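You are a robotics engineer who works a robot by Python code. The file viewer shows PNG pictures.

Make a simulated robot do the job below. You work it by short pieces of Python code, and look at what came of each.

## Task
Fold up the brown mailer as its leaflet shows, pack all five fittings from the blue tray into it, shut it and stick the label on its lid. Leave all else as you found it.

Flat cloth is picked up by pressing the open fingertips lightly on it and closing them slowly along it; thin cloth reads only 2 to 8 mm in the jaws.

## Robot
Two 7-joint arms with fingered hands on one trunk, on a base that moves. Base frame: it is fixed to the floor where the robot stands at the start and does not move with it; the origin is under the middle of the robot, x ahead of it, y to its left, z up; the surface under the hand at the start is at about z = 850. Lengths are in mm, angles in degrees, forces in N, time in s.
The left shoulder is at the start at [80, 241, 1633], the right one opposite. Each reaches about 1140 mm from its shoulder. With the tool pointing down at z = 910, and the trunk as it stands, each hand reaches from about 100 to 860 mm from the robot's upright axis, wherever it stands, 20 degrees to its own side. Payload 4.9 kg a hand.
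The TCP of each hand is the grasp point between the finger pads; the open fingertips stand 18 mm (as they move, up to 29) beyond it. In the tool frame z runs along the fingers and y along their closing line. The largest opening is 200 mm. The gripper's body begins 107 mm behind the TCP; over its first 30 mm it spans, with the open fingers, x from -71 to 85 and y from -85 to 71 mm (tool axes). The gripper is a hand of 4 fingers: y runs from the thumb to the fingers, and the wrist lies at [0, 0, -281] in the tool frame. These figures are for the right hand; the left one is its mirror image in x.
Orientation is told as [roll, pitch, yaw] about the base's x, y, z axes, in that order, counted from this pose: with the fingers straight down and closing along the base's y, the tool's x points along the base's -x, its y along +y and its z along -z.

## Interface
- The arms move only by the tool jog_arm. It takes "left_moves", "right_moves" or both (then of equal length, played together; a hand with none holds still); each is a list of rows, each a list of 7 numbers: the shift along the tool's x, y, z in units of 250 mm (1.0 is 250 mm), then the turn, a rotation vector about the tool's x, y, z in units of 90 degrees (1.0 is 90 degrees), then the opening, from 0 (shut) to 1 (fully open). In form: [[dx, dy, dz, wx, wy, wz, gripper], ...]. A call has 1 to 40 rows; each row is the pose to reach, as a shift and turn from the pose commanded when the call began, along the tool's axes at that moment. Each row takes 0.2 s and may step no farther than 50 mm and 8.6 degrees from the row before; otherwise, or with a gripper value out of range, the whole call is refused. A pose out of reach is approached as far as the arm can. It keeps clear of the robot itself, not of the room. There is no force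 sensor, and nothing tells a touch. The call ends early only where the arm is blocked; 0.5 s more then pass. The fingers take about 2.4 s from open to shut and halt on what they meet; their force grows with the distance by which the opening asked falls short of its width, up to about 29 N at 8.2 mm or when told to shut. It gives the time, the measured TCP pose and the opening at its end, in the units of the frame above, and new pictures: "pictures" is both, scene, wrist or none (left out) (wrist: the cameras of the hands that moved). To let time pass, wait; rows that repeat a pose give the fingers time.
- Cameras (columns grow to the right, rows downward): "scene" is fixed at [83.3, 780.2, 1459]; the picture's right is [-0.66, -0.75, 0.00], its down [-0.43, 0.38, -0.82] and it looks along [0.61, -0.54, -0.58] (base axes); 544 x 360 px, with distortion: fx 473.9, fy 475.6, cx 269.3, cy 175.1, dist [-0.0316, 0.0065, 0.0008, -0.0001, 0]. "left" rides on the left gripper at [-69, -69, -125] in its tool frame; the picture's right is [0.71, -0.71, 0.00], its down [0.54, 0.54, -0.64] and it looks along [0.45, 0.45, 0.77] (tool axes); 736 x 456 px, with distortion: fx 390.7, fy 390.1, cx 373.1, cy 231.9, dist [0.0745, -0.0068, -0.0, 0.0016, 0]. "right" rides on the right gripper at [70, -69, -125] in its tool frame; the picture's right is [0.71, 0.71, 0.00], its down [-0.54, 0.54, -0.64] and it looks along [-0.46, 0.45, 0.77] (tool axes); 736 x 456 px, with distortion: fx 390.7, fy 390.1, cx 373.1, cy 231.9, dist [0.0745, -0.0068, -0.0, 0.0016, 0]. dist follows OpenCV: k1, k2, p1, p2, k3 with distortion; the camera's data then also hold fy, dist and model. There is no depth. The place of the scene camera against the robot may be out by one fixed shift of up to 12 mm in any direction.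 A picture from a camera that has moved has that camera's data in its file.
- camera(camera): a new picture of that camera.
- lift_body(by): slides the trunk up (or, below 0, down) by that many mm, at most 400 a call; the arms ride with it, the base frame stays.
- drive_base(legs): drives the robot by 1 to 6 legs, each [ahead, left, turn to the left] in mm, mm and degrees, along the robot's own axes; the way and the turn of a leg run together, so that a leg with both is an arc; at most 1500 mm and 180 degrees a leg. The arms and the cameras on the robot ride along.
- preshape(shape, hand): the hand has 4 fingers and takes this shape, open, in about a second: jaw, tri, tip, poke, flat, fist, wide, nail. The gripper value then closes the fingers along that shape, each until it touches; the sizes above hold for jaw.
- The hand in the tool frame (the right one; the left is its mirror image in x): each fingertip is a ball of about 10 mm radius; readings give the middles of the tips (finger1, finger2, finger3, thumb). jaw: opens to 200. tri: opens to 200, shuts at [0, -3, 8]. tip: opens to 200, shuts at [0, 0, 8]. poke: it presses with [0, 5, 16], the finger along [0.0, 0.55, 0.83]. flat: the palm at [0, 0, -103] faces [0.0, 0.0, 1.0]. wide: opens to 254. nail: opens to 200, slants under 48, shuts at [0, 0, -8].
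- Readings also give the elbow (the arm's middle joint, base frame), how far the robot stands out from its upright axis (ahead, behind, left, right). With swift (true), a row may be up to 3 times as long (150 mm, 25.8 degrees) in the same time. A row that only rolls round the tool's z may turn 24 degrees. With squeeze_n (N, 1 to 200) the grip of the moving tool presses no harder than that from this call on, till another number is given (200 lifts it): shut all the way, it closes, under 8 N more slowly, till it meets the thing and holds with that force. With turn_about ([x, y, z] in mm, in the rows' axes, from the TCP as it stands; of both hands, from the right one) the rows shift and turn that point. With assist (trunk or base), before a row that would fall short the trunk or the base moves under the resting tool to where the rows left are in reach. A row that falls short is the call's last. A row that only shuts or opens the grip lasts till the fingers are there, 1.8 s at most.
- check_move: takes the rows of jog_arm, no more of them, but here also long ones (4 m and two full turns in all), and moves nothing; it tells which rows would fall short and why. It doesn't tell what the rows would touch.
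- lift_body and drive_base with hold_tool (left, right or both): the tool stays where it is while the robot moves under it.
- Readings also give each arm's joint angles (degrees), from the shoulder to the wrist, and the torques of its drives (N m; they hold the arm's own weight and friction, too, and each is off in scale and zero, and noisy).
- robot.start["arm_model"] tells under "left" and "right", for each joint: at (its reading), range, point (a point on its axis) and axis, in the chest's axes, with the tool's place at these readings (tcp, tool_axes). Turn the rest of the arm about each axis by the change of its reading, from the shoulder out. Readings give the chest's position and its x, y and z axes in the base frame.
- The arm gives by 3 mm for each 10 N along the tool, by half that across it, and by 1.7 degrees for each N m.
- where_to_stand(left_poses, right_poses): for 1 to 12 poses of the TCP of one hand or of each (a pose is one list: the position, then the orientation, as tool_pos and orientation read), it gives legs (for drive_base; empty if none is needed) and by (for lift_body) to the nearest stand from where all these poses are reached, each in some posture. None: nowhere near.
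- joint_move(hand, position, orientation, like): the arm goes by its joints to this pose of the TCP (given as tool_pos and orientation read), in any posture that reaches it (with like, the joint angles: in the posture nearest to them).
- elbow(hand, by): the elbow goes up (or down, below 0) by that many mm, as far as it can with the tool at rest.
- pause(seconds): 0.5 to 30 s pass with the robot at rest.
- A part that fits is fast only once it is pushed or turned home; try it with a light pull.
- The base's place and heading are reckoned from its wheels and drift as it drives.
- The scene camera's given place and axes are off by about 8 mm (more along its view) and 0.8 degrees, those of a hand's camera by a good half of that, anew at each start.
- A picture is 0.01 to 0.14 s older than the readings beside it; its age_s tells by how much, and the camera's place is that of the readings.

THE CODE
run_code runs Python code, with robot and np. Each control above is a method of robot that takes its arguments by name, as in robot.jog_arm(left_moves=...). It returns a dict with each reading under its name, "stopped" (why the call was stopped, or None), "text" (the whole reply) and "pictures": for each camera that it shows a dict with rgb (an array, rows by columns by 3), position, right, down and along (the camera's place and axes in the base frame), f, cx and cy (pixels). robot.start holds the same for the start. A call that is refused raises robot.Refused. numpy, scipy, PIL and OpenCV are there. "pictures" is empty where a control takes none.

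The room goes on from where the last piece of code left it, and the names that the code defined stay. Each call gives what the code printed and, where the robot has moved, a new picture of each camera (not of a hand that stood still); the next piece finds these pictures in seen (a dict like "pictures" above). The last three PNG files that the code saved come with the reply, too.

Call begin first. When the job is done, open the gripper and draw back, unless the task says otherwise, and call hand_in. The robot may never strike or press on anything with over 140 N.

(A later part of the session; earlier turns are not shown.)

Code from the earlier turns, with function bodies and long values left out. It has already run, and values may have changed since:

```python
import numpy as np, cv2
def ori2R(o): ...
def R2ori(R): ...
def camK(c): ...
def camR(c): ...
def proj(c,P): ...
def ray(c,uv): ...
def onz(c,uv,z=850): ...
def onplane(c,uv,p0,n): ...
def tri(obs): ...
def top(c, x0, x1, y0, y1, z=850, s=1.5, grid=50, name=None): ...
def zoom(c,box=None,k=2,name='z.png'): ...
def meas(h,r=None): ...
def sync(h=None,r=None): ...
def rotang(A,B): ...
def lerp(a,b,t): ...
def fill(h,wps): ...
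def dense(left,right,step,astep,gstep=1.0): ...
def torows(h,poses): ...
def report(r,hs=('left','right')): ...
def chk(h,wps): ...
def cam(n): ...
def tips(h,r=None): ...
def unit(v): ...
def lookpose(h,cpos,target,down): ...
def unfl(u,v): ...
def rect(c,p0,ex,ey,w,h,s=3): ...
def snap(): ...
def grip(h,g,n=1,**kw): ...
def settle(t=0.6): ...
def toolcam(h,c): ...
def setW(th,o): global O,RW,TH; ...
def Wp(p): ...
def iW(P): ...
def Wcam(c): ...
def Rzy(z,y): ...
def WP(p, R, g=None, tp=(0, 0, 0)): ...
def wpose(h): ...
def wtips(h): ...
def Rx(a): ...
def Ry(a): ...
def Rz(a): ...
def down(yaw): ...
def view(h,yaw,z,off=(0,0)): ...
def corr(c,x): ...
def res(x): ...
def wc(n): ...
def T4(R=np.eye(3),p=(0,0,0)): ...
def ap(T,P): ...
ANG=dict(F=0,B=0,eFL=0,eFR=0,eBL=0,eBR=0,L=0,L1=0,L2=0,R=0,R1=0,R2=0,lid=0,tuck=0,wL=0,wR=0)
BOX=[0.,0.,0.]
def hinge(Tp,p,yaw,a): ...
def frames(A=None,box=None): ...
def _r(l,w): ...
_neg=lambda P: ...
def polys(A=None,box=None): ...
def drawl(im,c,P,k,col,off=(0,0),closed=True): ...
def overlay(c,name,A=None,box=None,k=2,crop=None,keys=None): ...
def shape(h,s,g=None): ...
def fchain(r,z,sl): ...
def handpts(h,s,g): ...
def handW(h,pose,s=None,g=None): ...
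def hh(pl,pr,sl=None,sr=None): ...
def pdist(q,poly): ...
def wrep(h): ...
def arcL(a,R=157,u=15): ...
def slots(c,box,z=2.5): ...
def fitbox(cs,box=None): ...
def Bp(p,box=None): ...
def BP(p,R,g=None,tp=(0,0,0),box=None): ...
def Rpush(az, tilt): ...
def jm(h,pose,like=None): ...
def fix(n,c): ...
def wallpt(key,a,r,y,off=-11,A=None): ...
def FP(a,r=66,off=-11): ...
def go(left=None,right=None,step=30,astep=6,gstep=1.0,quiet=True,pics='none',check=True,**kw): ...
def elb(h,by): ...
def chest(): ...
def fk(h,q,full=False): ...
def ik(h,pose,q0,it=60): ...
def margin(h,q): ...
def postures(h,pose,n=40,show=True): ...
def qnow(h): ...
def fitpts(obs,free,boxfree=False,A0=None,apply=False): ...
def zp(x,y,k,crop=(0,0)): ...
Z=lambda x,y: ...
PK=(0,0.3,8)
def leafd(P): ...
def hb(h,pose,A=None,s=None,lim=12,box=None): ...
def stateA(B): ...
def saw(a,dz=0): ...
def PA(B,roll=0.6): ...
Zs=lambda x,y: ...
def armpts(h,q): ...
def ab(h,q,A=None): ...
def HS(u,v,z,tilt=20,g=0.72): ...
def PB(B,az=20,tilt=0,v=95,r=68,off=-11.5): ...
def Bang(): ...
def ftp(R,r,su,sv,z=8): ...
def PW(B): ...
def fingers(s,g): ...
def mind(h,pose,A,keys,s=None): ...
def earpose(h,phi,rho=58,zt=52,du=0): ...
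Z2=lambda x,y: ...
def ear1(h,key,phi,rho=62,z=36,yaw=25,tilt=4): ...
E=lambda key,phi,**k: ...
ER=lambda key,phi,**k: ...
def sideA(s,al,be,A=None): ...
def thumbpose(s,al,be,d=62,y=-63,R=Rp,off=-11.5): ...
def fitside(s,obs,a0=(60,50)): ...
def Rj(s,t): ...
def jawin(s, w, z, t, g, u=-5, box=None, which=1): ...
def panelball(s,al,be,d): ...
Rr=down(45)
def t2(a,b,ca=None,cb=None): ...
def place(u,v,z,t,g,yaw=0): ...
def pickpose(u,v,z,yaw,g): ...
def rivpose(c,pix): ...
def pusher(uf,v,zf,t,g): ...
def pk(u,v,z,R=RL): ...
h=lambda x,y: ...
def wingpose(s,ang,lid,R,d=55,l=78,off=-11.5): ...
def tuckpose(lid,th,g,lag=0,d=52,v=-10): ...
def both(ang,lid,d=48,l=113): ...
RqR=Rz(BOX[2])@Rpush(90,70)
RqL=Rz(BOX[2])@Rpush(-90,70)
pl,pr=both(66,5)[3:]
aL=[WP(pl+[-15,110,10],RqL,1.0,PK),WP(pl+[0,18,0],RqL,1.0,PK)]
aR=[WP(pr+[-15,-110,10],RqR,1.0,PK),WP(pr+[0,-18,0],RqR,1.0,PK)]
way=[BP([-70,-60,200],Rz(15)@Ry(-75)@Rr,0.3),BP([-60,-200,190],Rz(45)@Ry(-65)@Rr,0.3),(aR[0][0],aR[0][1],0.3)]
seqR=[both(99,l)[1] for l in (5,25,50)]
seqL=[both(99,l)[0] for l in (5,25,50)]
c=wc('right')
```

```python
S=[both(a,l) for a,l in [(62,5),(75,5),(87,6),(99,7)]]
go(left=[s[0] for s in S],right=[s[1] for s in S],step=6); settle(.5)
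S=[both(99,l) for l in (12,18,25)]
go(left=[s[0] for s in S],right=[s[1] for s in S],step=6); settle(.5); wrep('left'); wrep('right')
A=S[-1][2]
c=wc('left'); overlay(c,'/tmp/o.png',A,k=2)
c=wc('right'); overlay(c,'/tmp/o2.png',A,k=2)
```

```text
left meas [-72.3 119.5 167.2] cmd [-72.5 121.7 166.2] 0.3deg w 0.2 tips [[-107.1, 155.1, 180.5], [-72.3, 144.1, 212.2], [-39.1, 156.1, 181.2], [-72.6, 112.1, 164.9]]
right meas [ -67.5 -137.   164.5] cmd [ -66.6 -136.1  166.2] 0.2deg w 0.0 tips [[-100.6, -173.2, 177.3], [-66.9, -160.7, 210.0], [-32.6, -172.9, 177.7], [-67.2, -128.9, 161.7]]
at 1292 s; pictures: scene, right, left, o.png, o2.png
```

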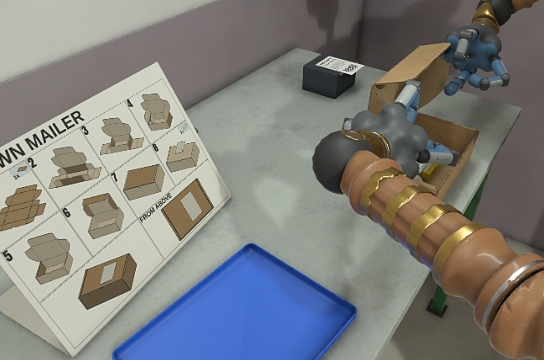

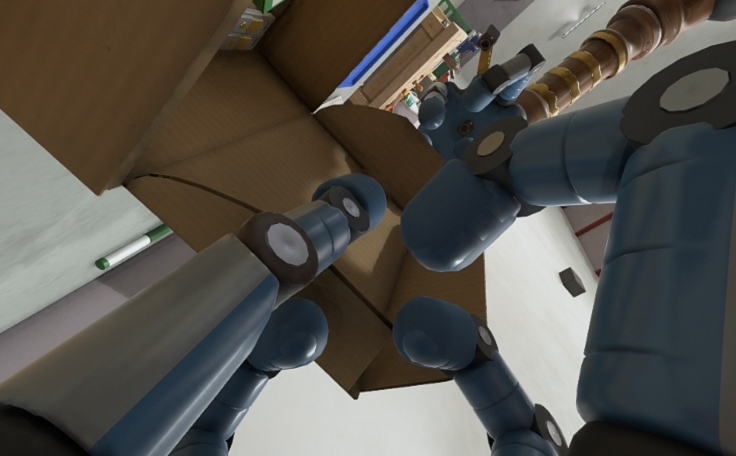

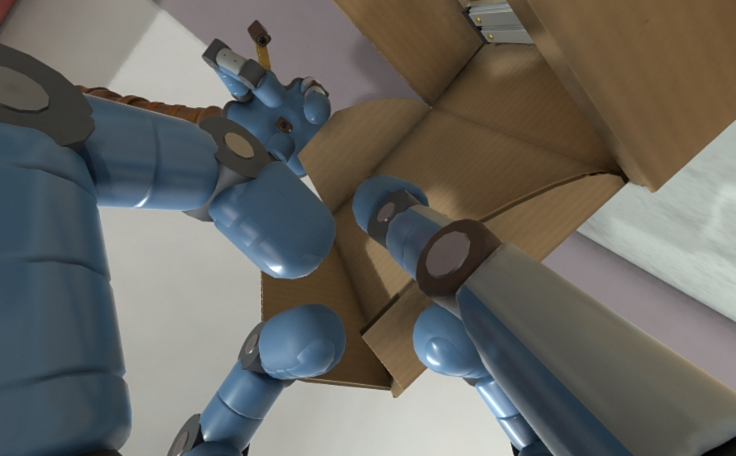

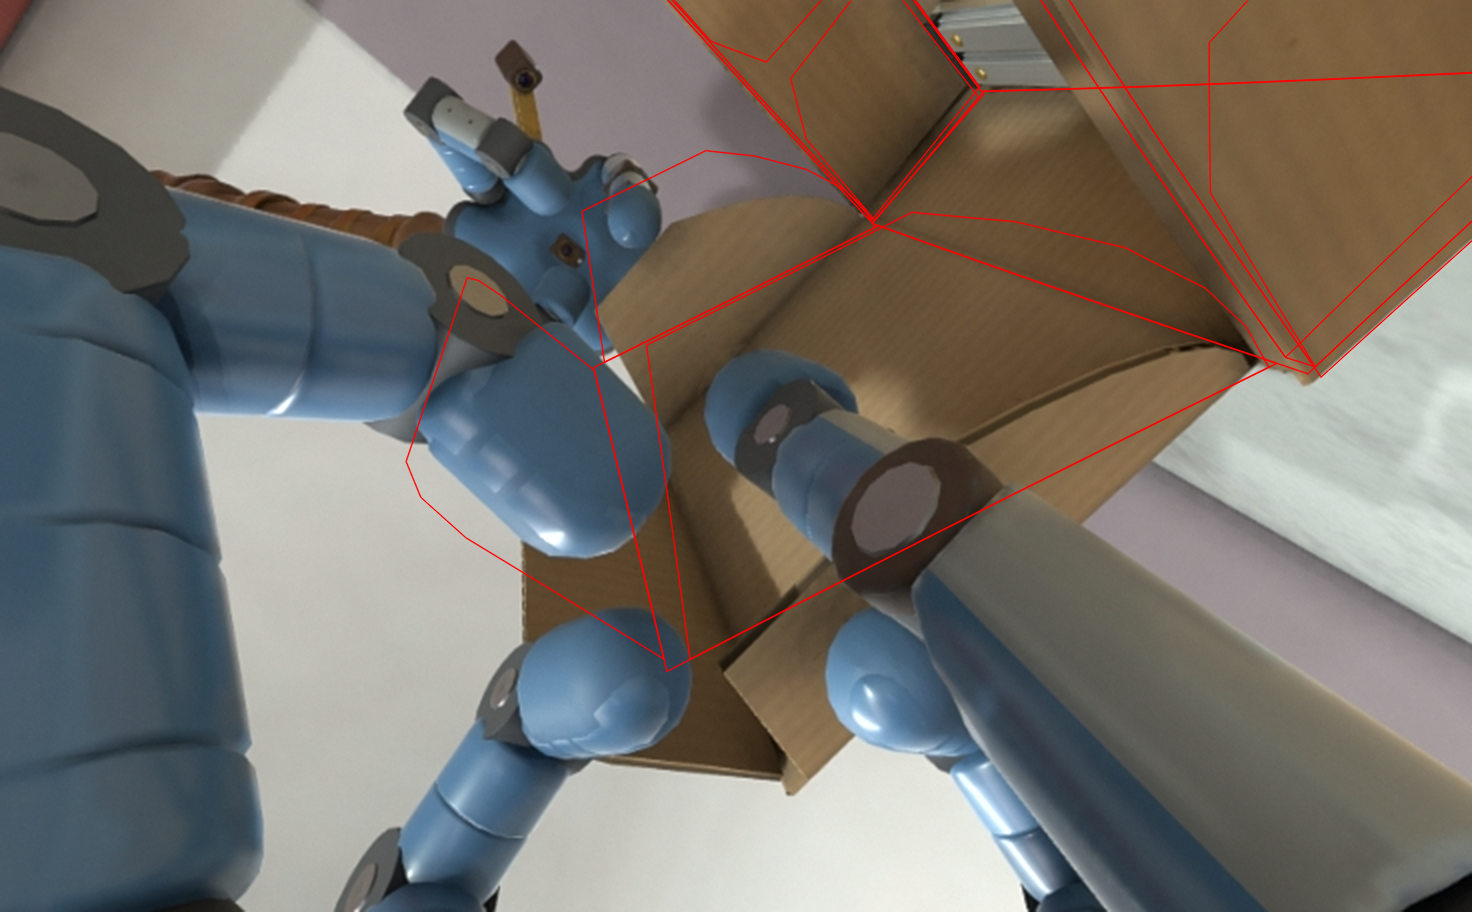

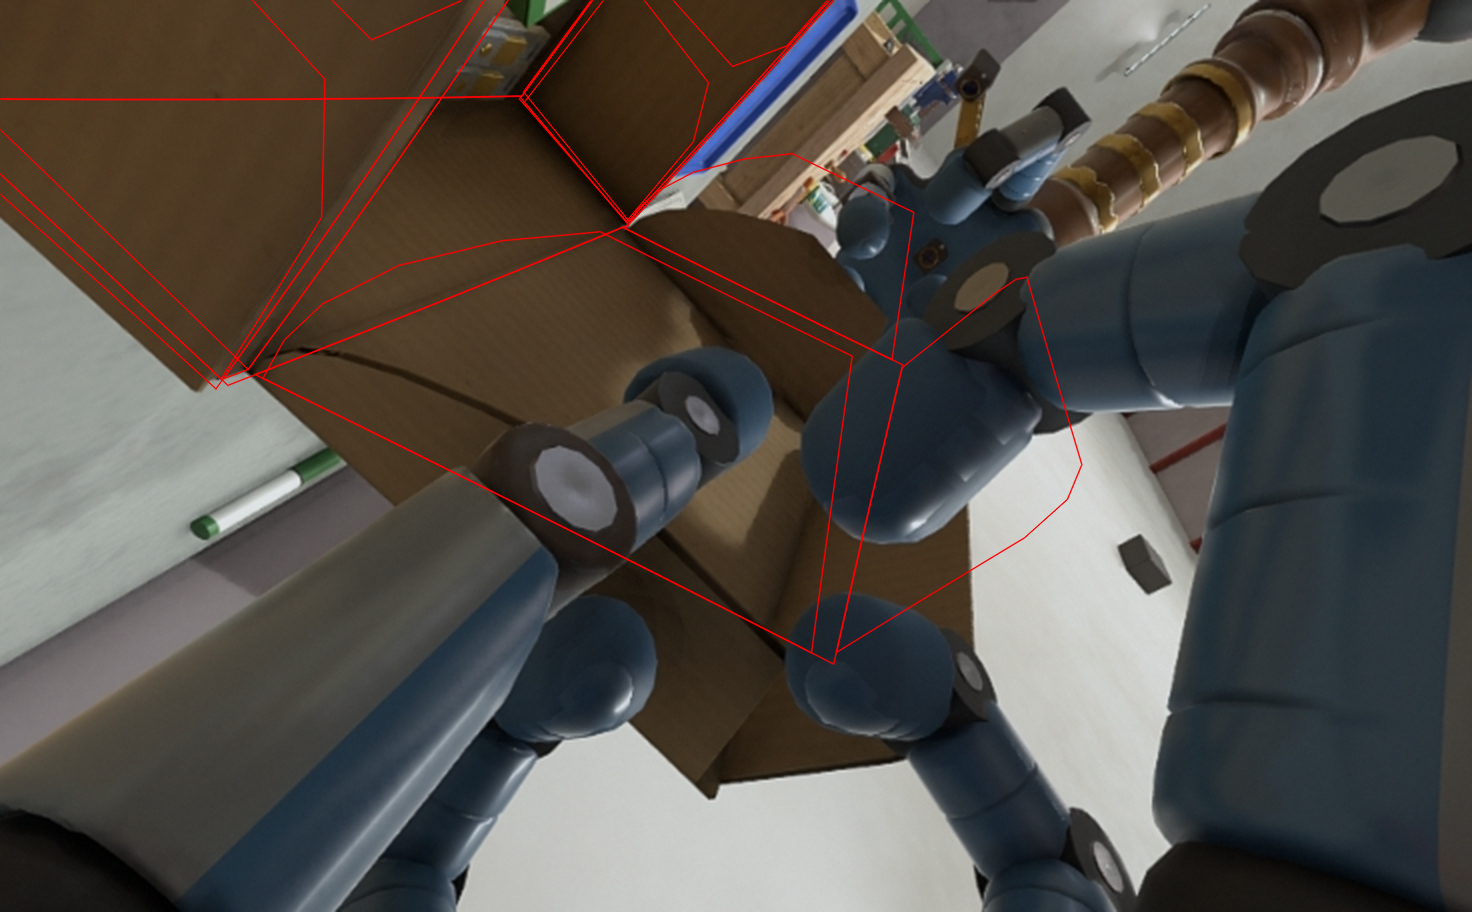

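```python
go(left=[WP([-85,125,166],RqL,1.0,PK),WP([-85,260,190],RqL,1.0,PK)],right=[WP([-80,-140,166],RqR,1.0,PK),WP([-80,-275,190],RqR,1.0,PK)],step=20)
def hook(s,ang,lid,l0=102,d=46,sp=64,cam='front',gap=11.5,out=0):
    A=dict(ANG,lid=lid,wL=ang,wR=ang); T=frames(A); sg=1 if s=='L' else -1
    ex,ey,ez=T['lid'][:3,:3].T
    pf=ap(T['w'+s],[d,-sg*l0,-11.0]); df=(pf-T['lid'][:3,3])@ez
    dz=df+gap; dv=np.sqrt(sp**2-dz**2)
    e=(-dz*ez-dv*sg*ey)/sp; z=np.cross(e,ex); 
    if z@ey*sg>0: z=-z
    cdir={'front':-e,'up':ex,'down':-ex}[cam]
    # camera diagonal in tool coords
    cd=np.array([-1,-1,0.])/np.sqrt(2) if s=='L' else np.array([1,-1,0.])/np.sqrt(2)
    M1=np.c_[cd,np.cross([0,0,1.],cd),[0,0,1.]]; M2=np.c_[cdir,np.cross(z,cdir),z]
    R=M2@M1.T; g=(sp/np.sqrt(2)-10)/100
    cen=pf+e*sp/2+sg*ey*out
    return WP(cen,R,g,(0,0,8)),A,(pf,pf+e*sp)
for cam in ('front','up'):
  for a,l in [(62,5),(99,5),(99,25),(99,45)]:
    ql,A,pp=hook('L',a,l,cam=cam); qr,_,_=hook('R',a,l,cam=cam)
    print(cam,a,l,np.round(pp).tolist(),hb('left',ql,A,'jaw'),round(rotang(ql[1],RqL)))
  print(chk('left',[hook('L',99,5,cam=cam,out=100)[0]]+[hook('L',99,l,cam=cam)[0] for l in (5,25,45)])['text'][:50])
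  print(chk('right',[hook('R',99,5,cam=cam,out=100)[0]]+[hook('R',99,l,cam=cam)[0] for l in (5,25,45)])['text'][:50])
```

```text
front 62 5 [[-24.0, 143.0, 180.0], [23.0, 100.0, 183.0]] ['lid:f2.2 0', 'lid:f3.2 0', 'wL:f1.2 0', 'wL:f2.2 5', 'wL:f3.2 5', 'wL:f4.2 0'] 49
front 99 5 [[-36.0, 115.0, 179.0], [24.0, 91.0, 183.0]] ['lid:f2.2 0', 'lid:f3.2 0', 'wL:f1.2 0', 'wL:f2.2 12', 'wL:f3.2 12', 'wL:f4.2 0'] 44
front 99 25 [[-66.0, 114.0, 154.0], [-12.0, 90.0, 178.0]] ['lid:f2.2 0', 'lid:f3.2 0', 'wL:f1.2 0', 'wL:f2.2 12', 'wL:f3.2 12', 'wL:f4.2 0'] 25
front 99 45 [[-86.0, 114.0, 121.0], [-43.0, 89.0, 162.0]] ['L:f4.2 6', 'L1:f4.2 6', 'L2:f4.2 7', 'lid:f2.2 0', 'lid:f3.2 0', 'wL:f1.2 0', 'wL:f2.2 12', 'wL:f3.2 12', 'wL:f4.2 0'] 7
left hand would fall short: row 1, 2 (row 1: joint 6 at its end (1 is at the shoulder); short by 12.0 mm and 5.0 degrees; another posture of the arm reaches the last pose; with assist the robot looks for a place from which the rows are in reach)
left fingertips at the last pose, as now bent (base frame): [[445.0, 144.0, 1008.0], [480.0, 134.0, 1038.0], [513.0, 142.0, 1004.0], [476.0, 99.0, 993.0]]
left hand would fall short: row 1, 2 (row 1: joint
right hand would fall short: row 1, 2 (row 1: joint 6 at its end (1 is at the shoulder); short by 23.0 mm and 10.0 degrees; another posture of the arm reaches the last pose; with assist the robot looks for a place from which the rows are in reach)
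right fingertips at the last pose, as now bent (base frame): [[519.0, -167.0, 1004.0], [545.0, -141.0, 1034.0], [578.0, -134.0, 1000.0], [525.0, -112.0, 989.0]]
right hand would fall short: row 1, 2 (row 1: join
up 62 5 [[-24.0, 143.0, 180.0], [23.0, 100.0, 183.0]] ['lid:f1.2 0', 'lid:f2.2 0', 'wL:f1.2 5', 'wL:f2.2 5', 'wL:f3.2 0', 'wL:f4.2 0'] 128
up 99 5 [[-36.0, 115.0, 179.0], [24.0, 91.0, 183.0]] ['lid:f1.2 0', 'lid:f2.2 0', 'wL:f1.2 12', 'wL:f2.2 12', 'wL:f3.2 0', 'wL:f4.2 0'] 130
up 99 25 [[-66.0, 114.0, 154.0], [-12.0, 90.0, 178.0]] ['lid:f1.2 0', 'lid:f2.2 0', 'wL:f1.2 12', 'wL:f2.2 12', 'wL:f3.2 0', 'wL:f4.2 0'] 111
up 99 45 [[-86.0, 114.0, 121.0], [-43.0, 89.0, 162.0]] ['L:f3.2 6', 'L1:f3.2 6', 'L2:f3.2 7', 'lid:f1.2 0', 'lid:f2.2 0', 'wL:f1.2 12', 'wL:f2.2 12', 'wL:f3.2 0', 'wL:f4.2 0'] 92
left hand would fall short: row 1, 2 (row 1: joint 5, 6 at its end (1 is at the shoulder); short by 14.0 mm and 18.0 degrees; another posture of the arm reaches the last pose; with assist the robot looks for a place from which the rows are in reach)
left fingertips at the last pose, as now bent (base frame): [[480.0, 133.0, 1038.0], [513.0, 142.0, 1004.0], [478.0, 153.0, 973.0], [476.0, 99.0, 993.0]]
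left hand would fall short: row 1, 2 (row 1: joint
right hand would fall short: row 1, 2, 3 (row 1: joint 6 at its end (1 is at the shoulder); short by 27.0 mm and 32.0 degrees; another posture of the arm reaches the last pose; with assist the robot looks for a place from which the rows are in reach)
right fingertips at the last pose, as now bent (base frame): [[545.0, -141.0, 1034.0], [578.0, -133.0, 1000.0], [552.0, -160.0, 970.0], [525.0, -112.0, 989.0]]
right hand would fall short: row 1, 2, 3 (row 1: j
at 1294 s; pictures: scene, right, left
```

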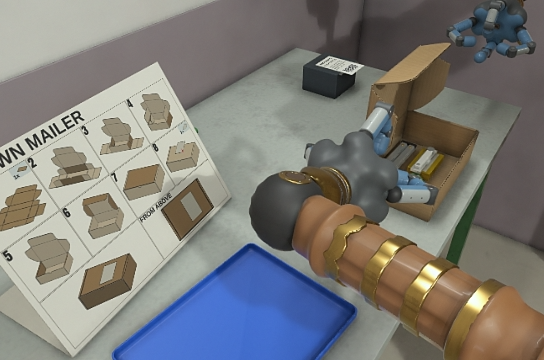

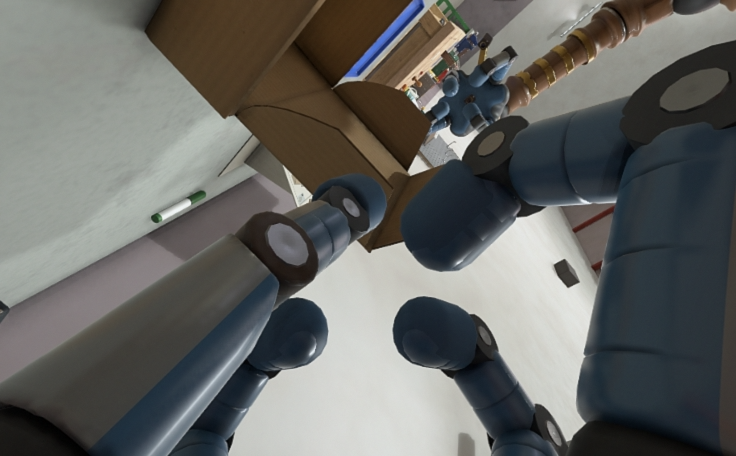

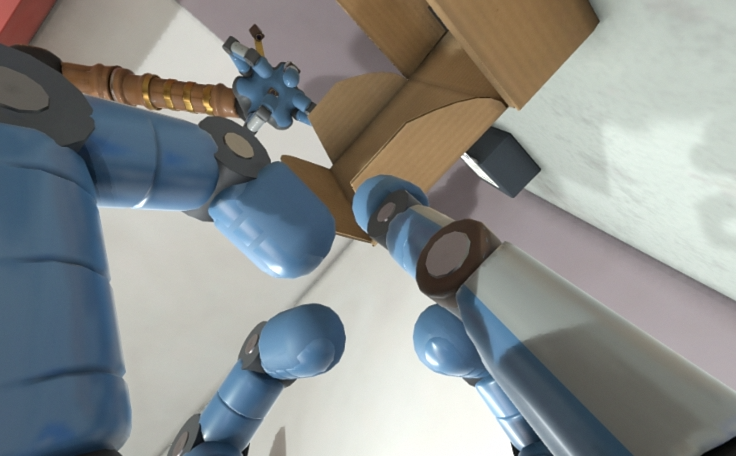

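```python
from scipy.spatial.transform import Rotation as Rot
def hook(s,ang,lid,l0=112,d=46,sp=63,tau=30,gap=11.5,out=0):
    A=dict(ANG,lid=lid,wL=ang,wR=ang); T=frames(A); sg=1 if s=='L' else -1
    ex,ey,ez=T['lid'][:3,:3].T
    pf=ap(T['w'+s],[d,-sg*l0,-11.0]); df=(pf-T['lid'][:3,3])@ez
    dz=df+gap; dv=np.sqrt(sp**2-dz**2)
    e=(-dz*ez-dv*sg*ey)/sp; z=np.cross(e,ex)
    if z@ey*sg>0: z=-z
    t=np.radians(tau); z2=z*np.cos(t)-ex*np.sin(t); up=ex*np.cos(t)+z*np.sin(t)
    cd=np.array([-1,-1,0.])/np.sqrt(2) if s=='L' else np.array([1,-1,0.])/np.sqrt(2)
    M1=np.c_[cd,np.cross([0,0,1.],cd),[0,0,1.]]; M2=np.c_[-e,np.cross(z2,-e),z2]
    R=M2@M1.T; g=(sp/np.sqrt(2)-10)/100
    cen=pf+e*sp/2-up*sp/2+sg*ey*out
    return WP(cen,R,g,(0,0,8)),A,(pf,pf+e*sp)
for tau in (28,38):
  for a,l,o in [(99,5,26),(99,5,0),(99,25,0),(99,45,0),(99,55,0)]:
    ql,A,pp=hook('L',a,l,tau=tau,out=o); qr,_,_=hook('R',a,l,tau=tau,out=o)
    if o: A=dict(A,wL=62,wR=62)
    print(tau,a,l,np.round(pp).tolist(),hb('left',ql,A,'jaw'))
  for h_,s in (('left','L'),('right','R')):
    t=robot.check_move(**{h_+'_moves':torows(h_,[hook(s,99,5,tau=tau,out=100)[0]]+[hook(s,99,l,tau=tau)[0] for l in (5,25,45,55)])})['text']; print(t.split('\n')[0][:150])
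```

```text
28 99 5 [[-36.0, 115.0, 189.0], [23.0, 93.0, 193.0]] ['lid:f2.2 2', 'wL:f1.2 -7', 'wL:f2.2 2']
28 99 5 [[-36.0, 115.0, 189.0], [23.0, 93.0, 193.0]] ['lid:f2.2 0', 'wL:f1.2 0', 'wL:f2.2 11']
28 99 25 [[-70.0, 114.0, 164.0], [-16.0, 92.0, 187.0]] ['lid:f2.2 0', 'wL:f1.2 0', 'wL:f2.2 11']
28 99 45 [[-93.0, 113.0, 128.0], [-50.0, 91.0, 169.0]] ['lid:f2.2 0', 'wL:f1.2 0', 'wL:f2.2 11']
28 99 55 [[-100.0, 113.0, 108.0], [-65.0, 91.0, 156.0]] ['L:f4.2 10', 'L1:f4.2 10', 'lid:f2.2 0', 'wL:f1.2 0', 'wL:f2.2 11']
every row is in reach
every row is in reach
38 99 5 [[-36.0, 115.0, 189.0], [23.0, 93.0, 193.0]] ['lid:f2.2 2', 'wL:f1.2 -7', 'wL:f2.2 2']
38 99 5 [[-36.0, 115.0, 189.0], [23.0, 93.0, 193.0]] ['lid:f2.2 0', 'wL:f1.2 0', 'wL:f2.2 11']
38 99 25 [[-70.0, 114.0, 164.0], [-16.0, 92.0, 187.0]] ['lid:f2.2 0', 'wL:f1.2 0', 'wL:f2.2 11']
38 99 45 [[-93.0, 113.0, 128.0], [-50.0, 91.0, 169.0]] ['lid:f2.2 0', 'wL:f1.2 0', 'wL:f2.2 11']
38 99 55 [[-100.0, 113.0, 108.0], [-65.0, 91.0, 156.0]] ['lid:f2.2 0', 'wL:f1.2 0', 'wL:f2.2 11']
every row is in reach
every row is in reach
at 1294 s; pictures: scene
```

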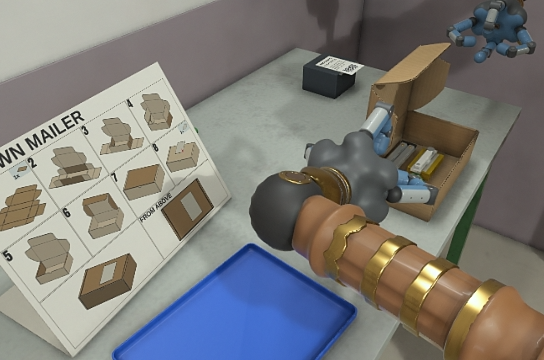

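```python
gk=hook('L',99,5)[0][2]; print(gk)
shape('left','jaw',gk); shape('right','jaw',gk)
def hk(ang,lid,out=0): 
    a=hook('L',ang,lid,tau=33,out=out); b=hook('R',ang,lid,tau=33,out=out); return a[0],b[0],a[1]
def gohk(lst,step=8):
    S=[hk(*x) for x in lst]; go(left=[s[0] for s in S],right=[s[1] for s in S],step=step); settle(.5); return S[-1][2]
gohk([(99,3,100),(99,3,45)],step=25)
A=gohk([(99,3,20),(99,4,0)],step=6); wrep('left'); wrep('right')
c=wc('left'); overlay(c,'/tmp/o.png',dict(A,lid=5),k=2)
c=wc('right'); overlay(c,'/tmp/o2.png',dict(A,lid=5),k=2)
```

```text
0.34547727214752494
left meas [  5.1 125.6 171.3] cmd [  4.6 126.4 169.8] 0.4deg w 68.7 tips [[-33.2, 114.6, 191.1], [25.1, 92.6, 193.8], [39.3, 124.2, 142.5], [-19.0, 146.6, 139.3]]
right meas [   8.6 -138.3  167.2] cmd [  10.5 -137.3  169.8] 0.3deg w 69.3 tips [[-31.4, -129.6, 187.6], [26.4, -104.5, 189.9], [43.2, -134.5, 137.7], [-14.1, -160.0, 135.4]]
Traceback (most recent call last):
  File "code171", line 9, in <module>
    c=wc('left'); overlay(c,'/tmp/o.png',dict(A,lid=5),k=2)
  File "code13", line 5, in wc
    def wc(n): return fix(n,cam(n))
                            ~~~^^^
TypeError: 'str' object is not callable
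at 1309 s; pictures: scene, right, left
```

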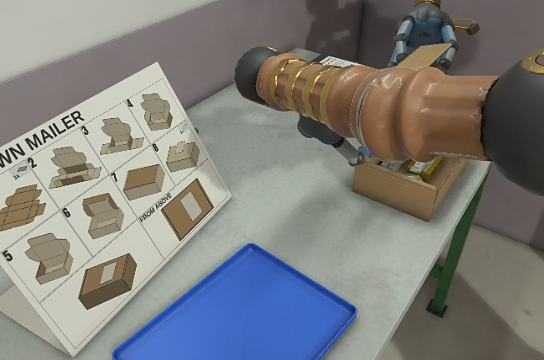

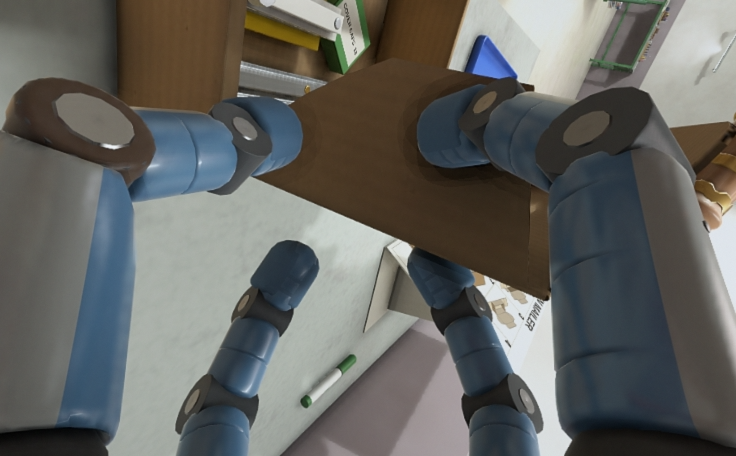

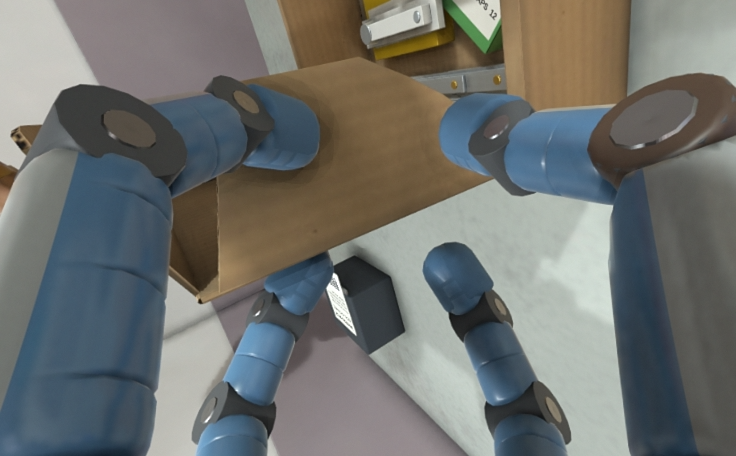

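```python
def cam(n): return robot.camera(camera=n)['pictures'][n]
A=gohk([(99,9),(99,14),(99,20)],step=5); wrep('left'); wrep('right')
c=wc('left'); overlay(c,'/tmp/o.png',A,k=2)
c=wc('right'); overlay(c,'/tmp/o2.png',A,k=2)
```

```text
left meas [-19.8 125.4 164.1] cmd [-19.5 125.9 162.6] 0.5deg w 69.3 tips [[-63.6, 114.8, 171.9], [-6.7, 91.7, 191.3], [20.9, 124.1, 145.8], [-34.2, 146.5, 126.9]]
right meas [ -14.2 -139.1  160.1] cmd [ -13.5 -137.8  162.6] 0.3deg w 70.1 tips [[-56.8, -128.8, 168.3], [-2.5, -104.9, 187.8], [27.2, -135.2, 141.2], [-27.4, -160.4, 123.1]]
at 1311 s; pictures: scene, right, left, o.png, o2.png
```

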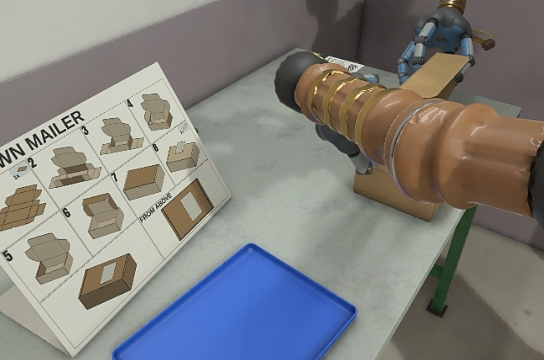

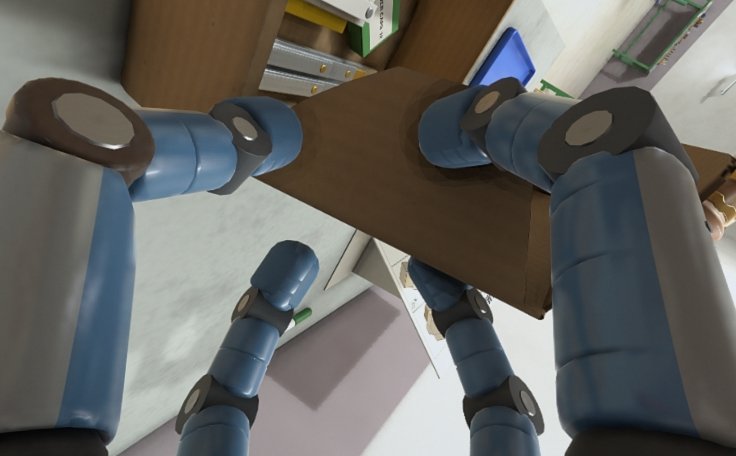

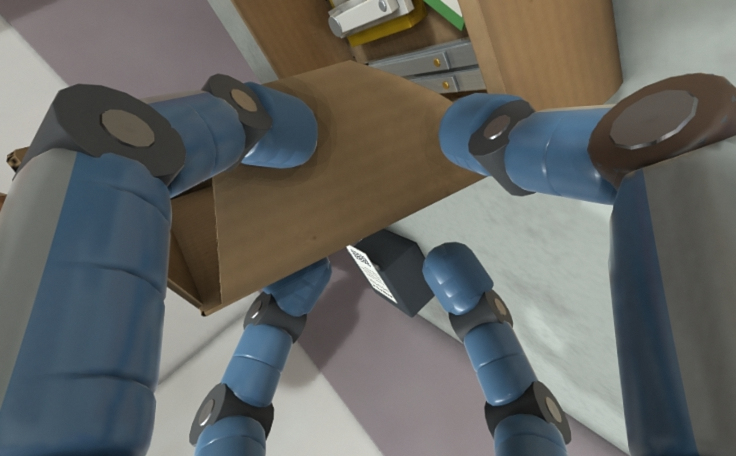

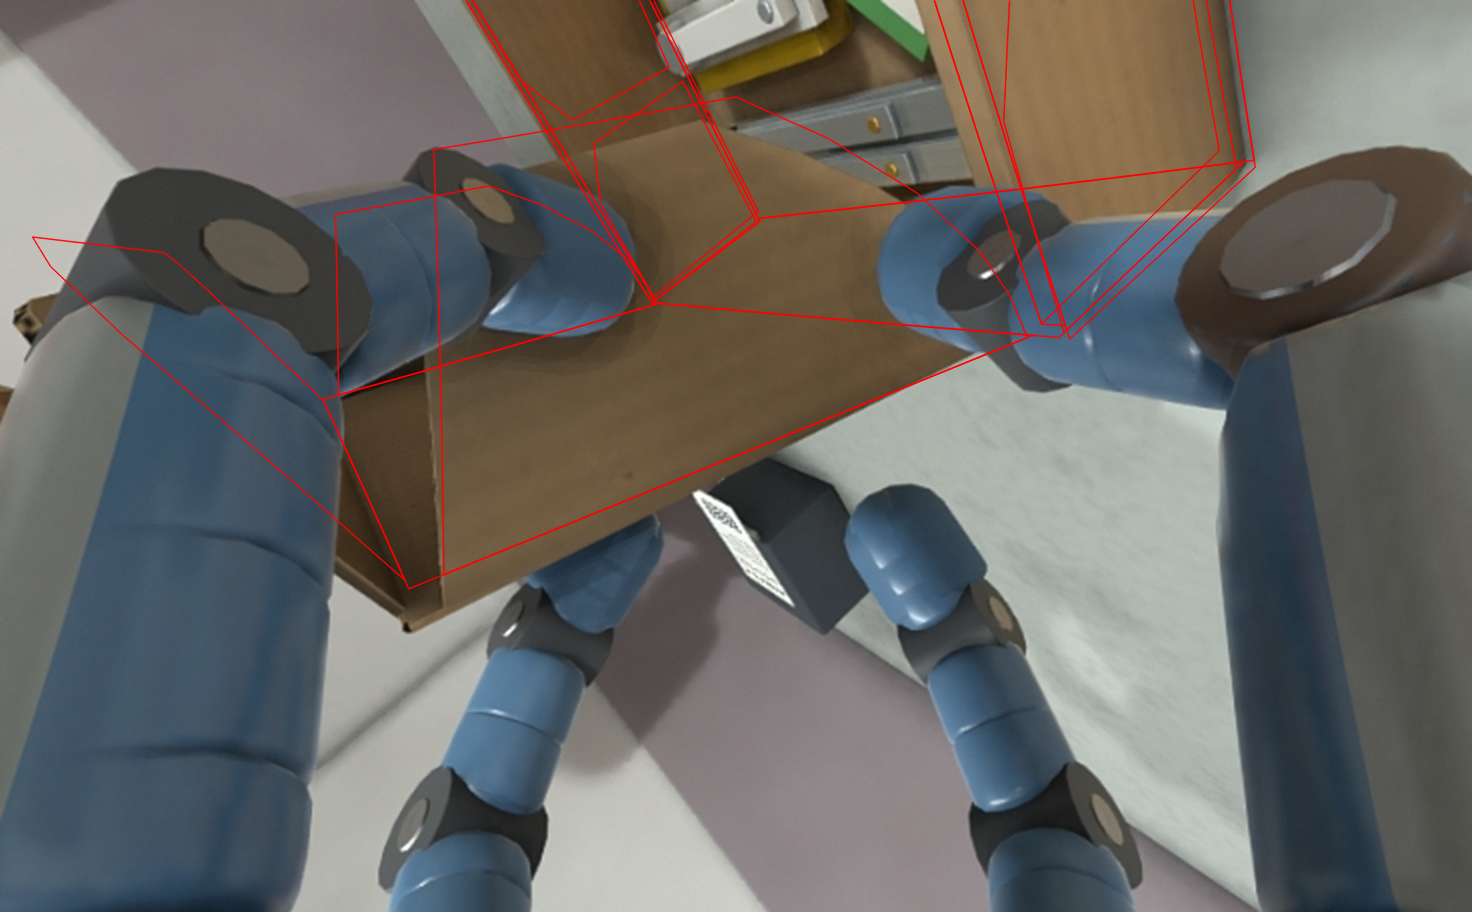

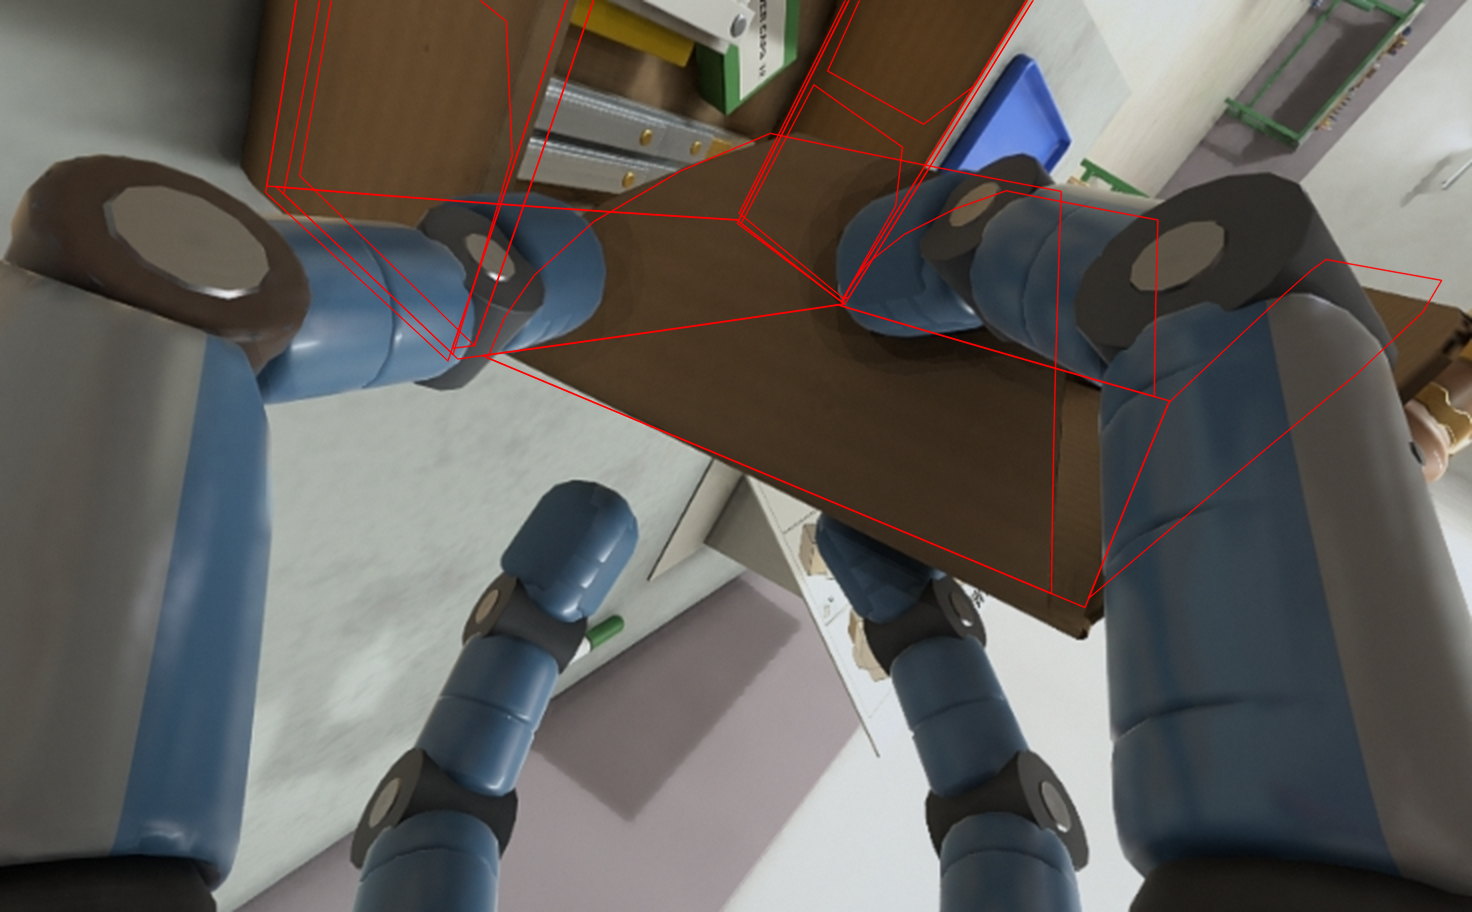

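```python
BOX[1]=-8.5
A=gohk([(99,26),(99,32),(99,38)],step=5); wrep('left'); wrep('right')
A=dict(A,lid=35)
c=wc('left'); overlay(c,'/tmp/o.png',A,k=2)
c=wc('right'); overlay(c,'/tmp/o2.png',A,k=2)
```

```text
left meas [-43.  122.  147.5] cmd [-43.  123.8 146.8] 0.3deg w 68.9 tips [[-85.5, 110.5, 141.8], [-38.6, 88.1, 176.4], [1.4, 120.8, 143.0], [-44.9, 143.3, 107.7]]
right meas [ -37.9 -140.3  145.8] cmd [ -37.  -139.9  146.8] 0.4deg w 70.0 tips [[-82.3, -131.0, 141.5], [-36.4, -107.4, 175.5], [7.3, -136.1, 140.7], [-38.8, -161.3, 106.4]]
at 1314 s; pictures: scene, right, left, o.png, o2.png
```

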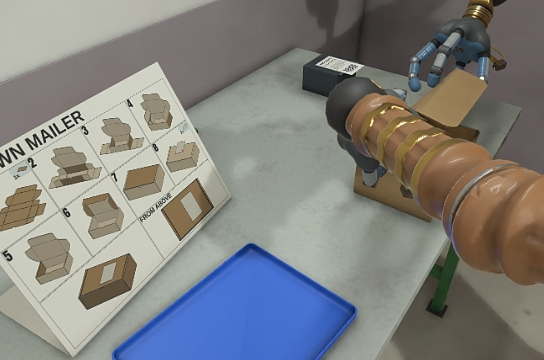

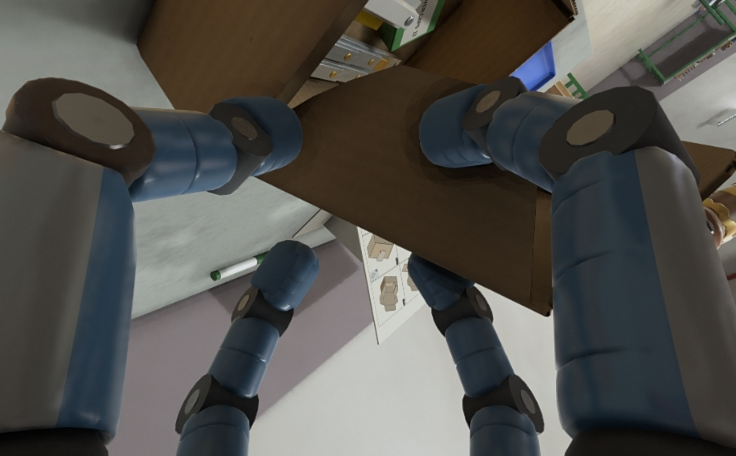

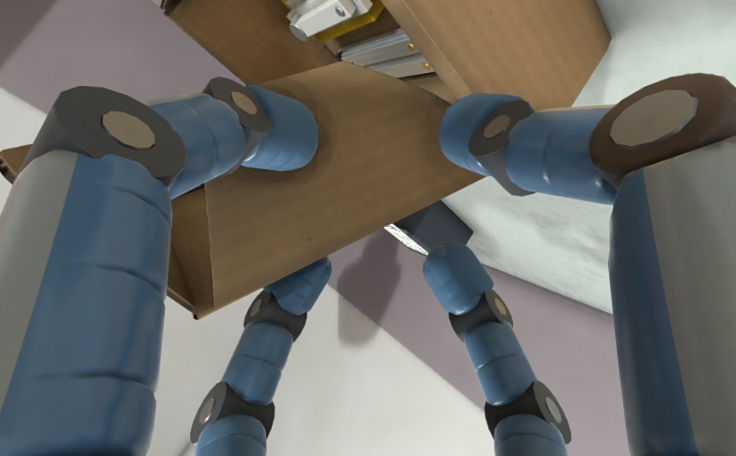

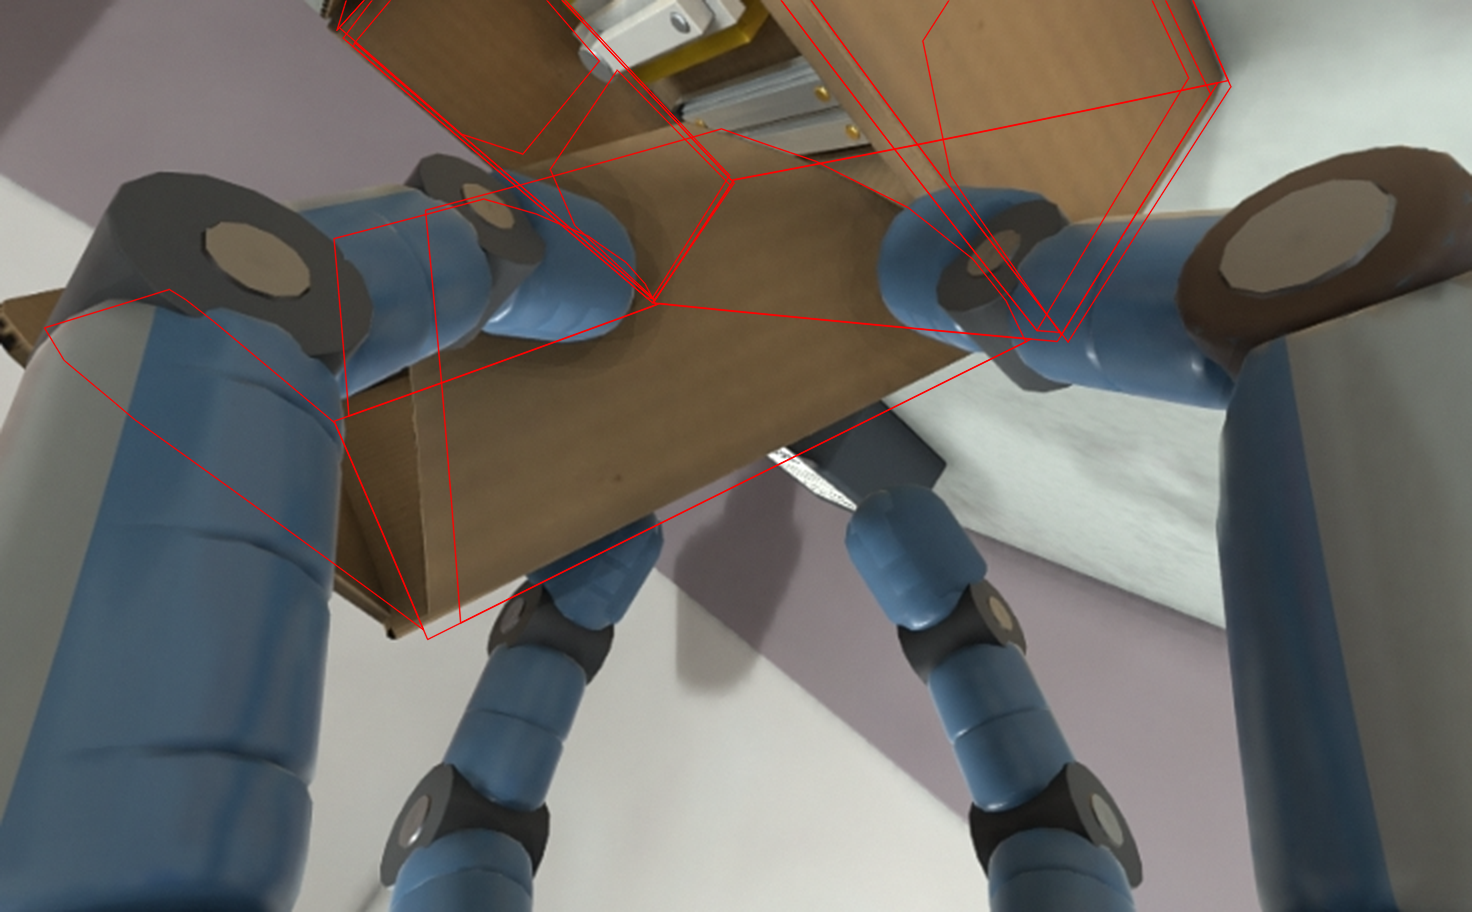

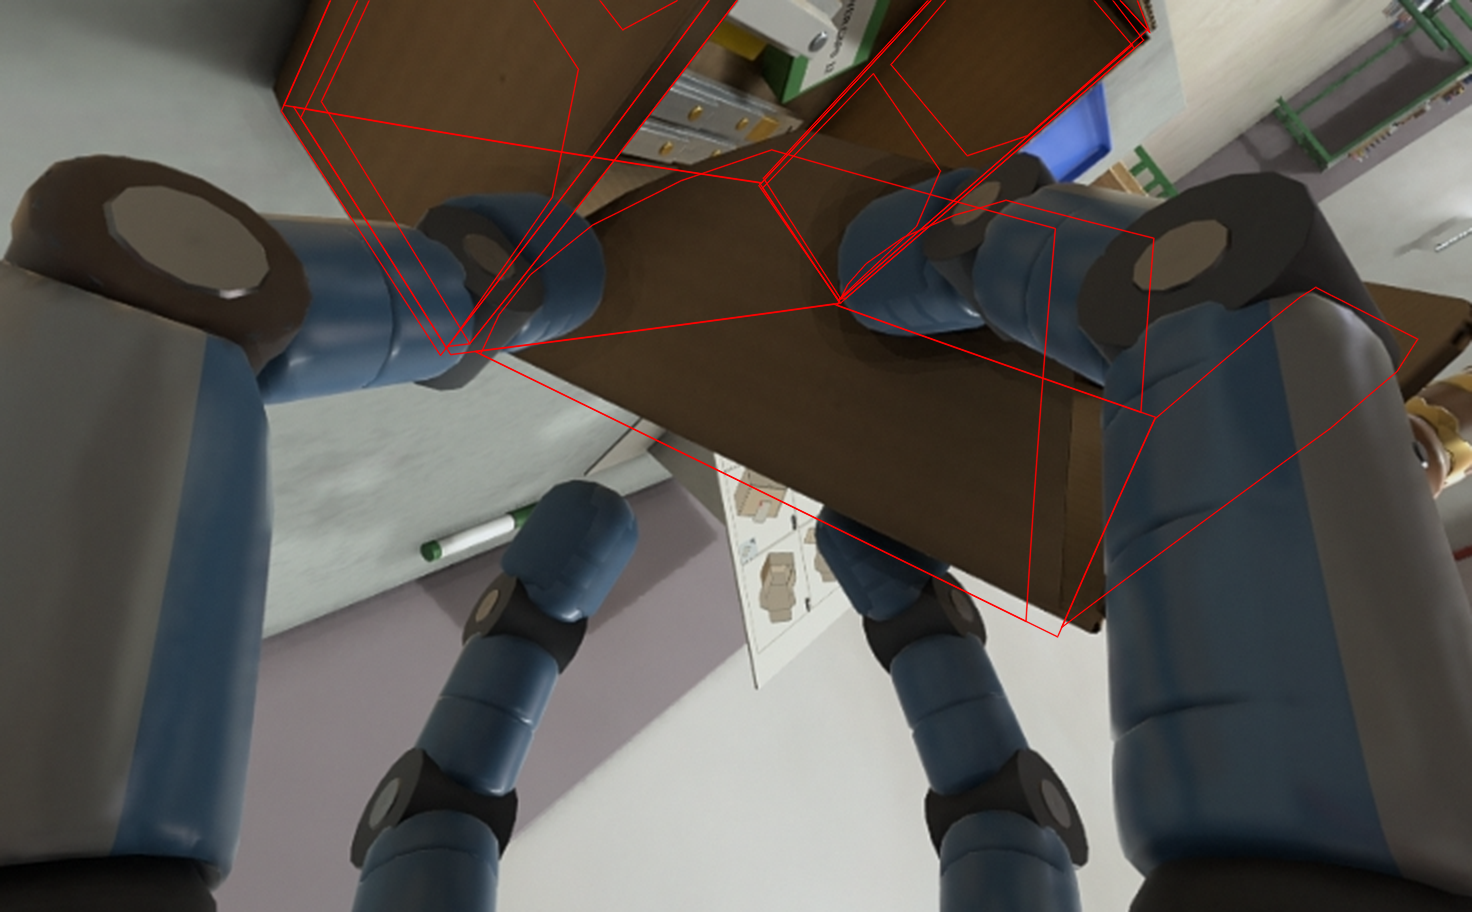

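```python
BOX[0]=-63.5; ANG['B']=90
print(hb('left',hk(98,56)[0],hk(98,56)[2],'jaw'))
A=gohk([(99,42),(99,47),(98,52),(98,56)],step=5); wrep('left'); wrep('right')
A=dict(A,lid=54)
c=wc('left'); overlay(c,'/tmp/o.png',A,k=2)
c=wc('right'); overlay(c,'/tmp/o2.png',A,k=2)
```

```text
['lid:f2.2 0', 'wL:f1.2 0', 'wL:f2.2 10']
left meas [-63.1 124.  123.9] cmd [-65.1 124.1 123.3] 0.2deg w 68.5 tips [[-101.5, 112.6, 104.7], [-68.1, 89.7, 152.3], [-19.7, 122.8, 133.9], [-52.2, 145.8, 85.9]]
right meas [ -59.6 -140.2  121.6] cmd [ -59.1 -141.   123.3] 0.1deg w 70.8 tips [[-99.7, -132.0, 102.7], [-66.8, -106.9, 151.5], [-15.3, -136.2, 131.6], [-47.7, -161.1, 83.9]]
at 1316 s; pictures: scene, right, left, o.png, o2.png
```

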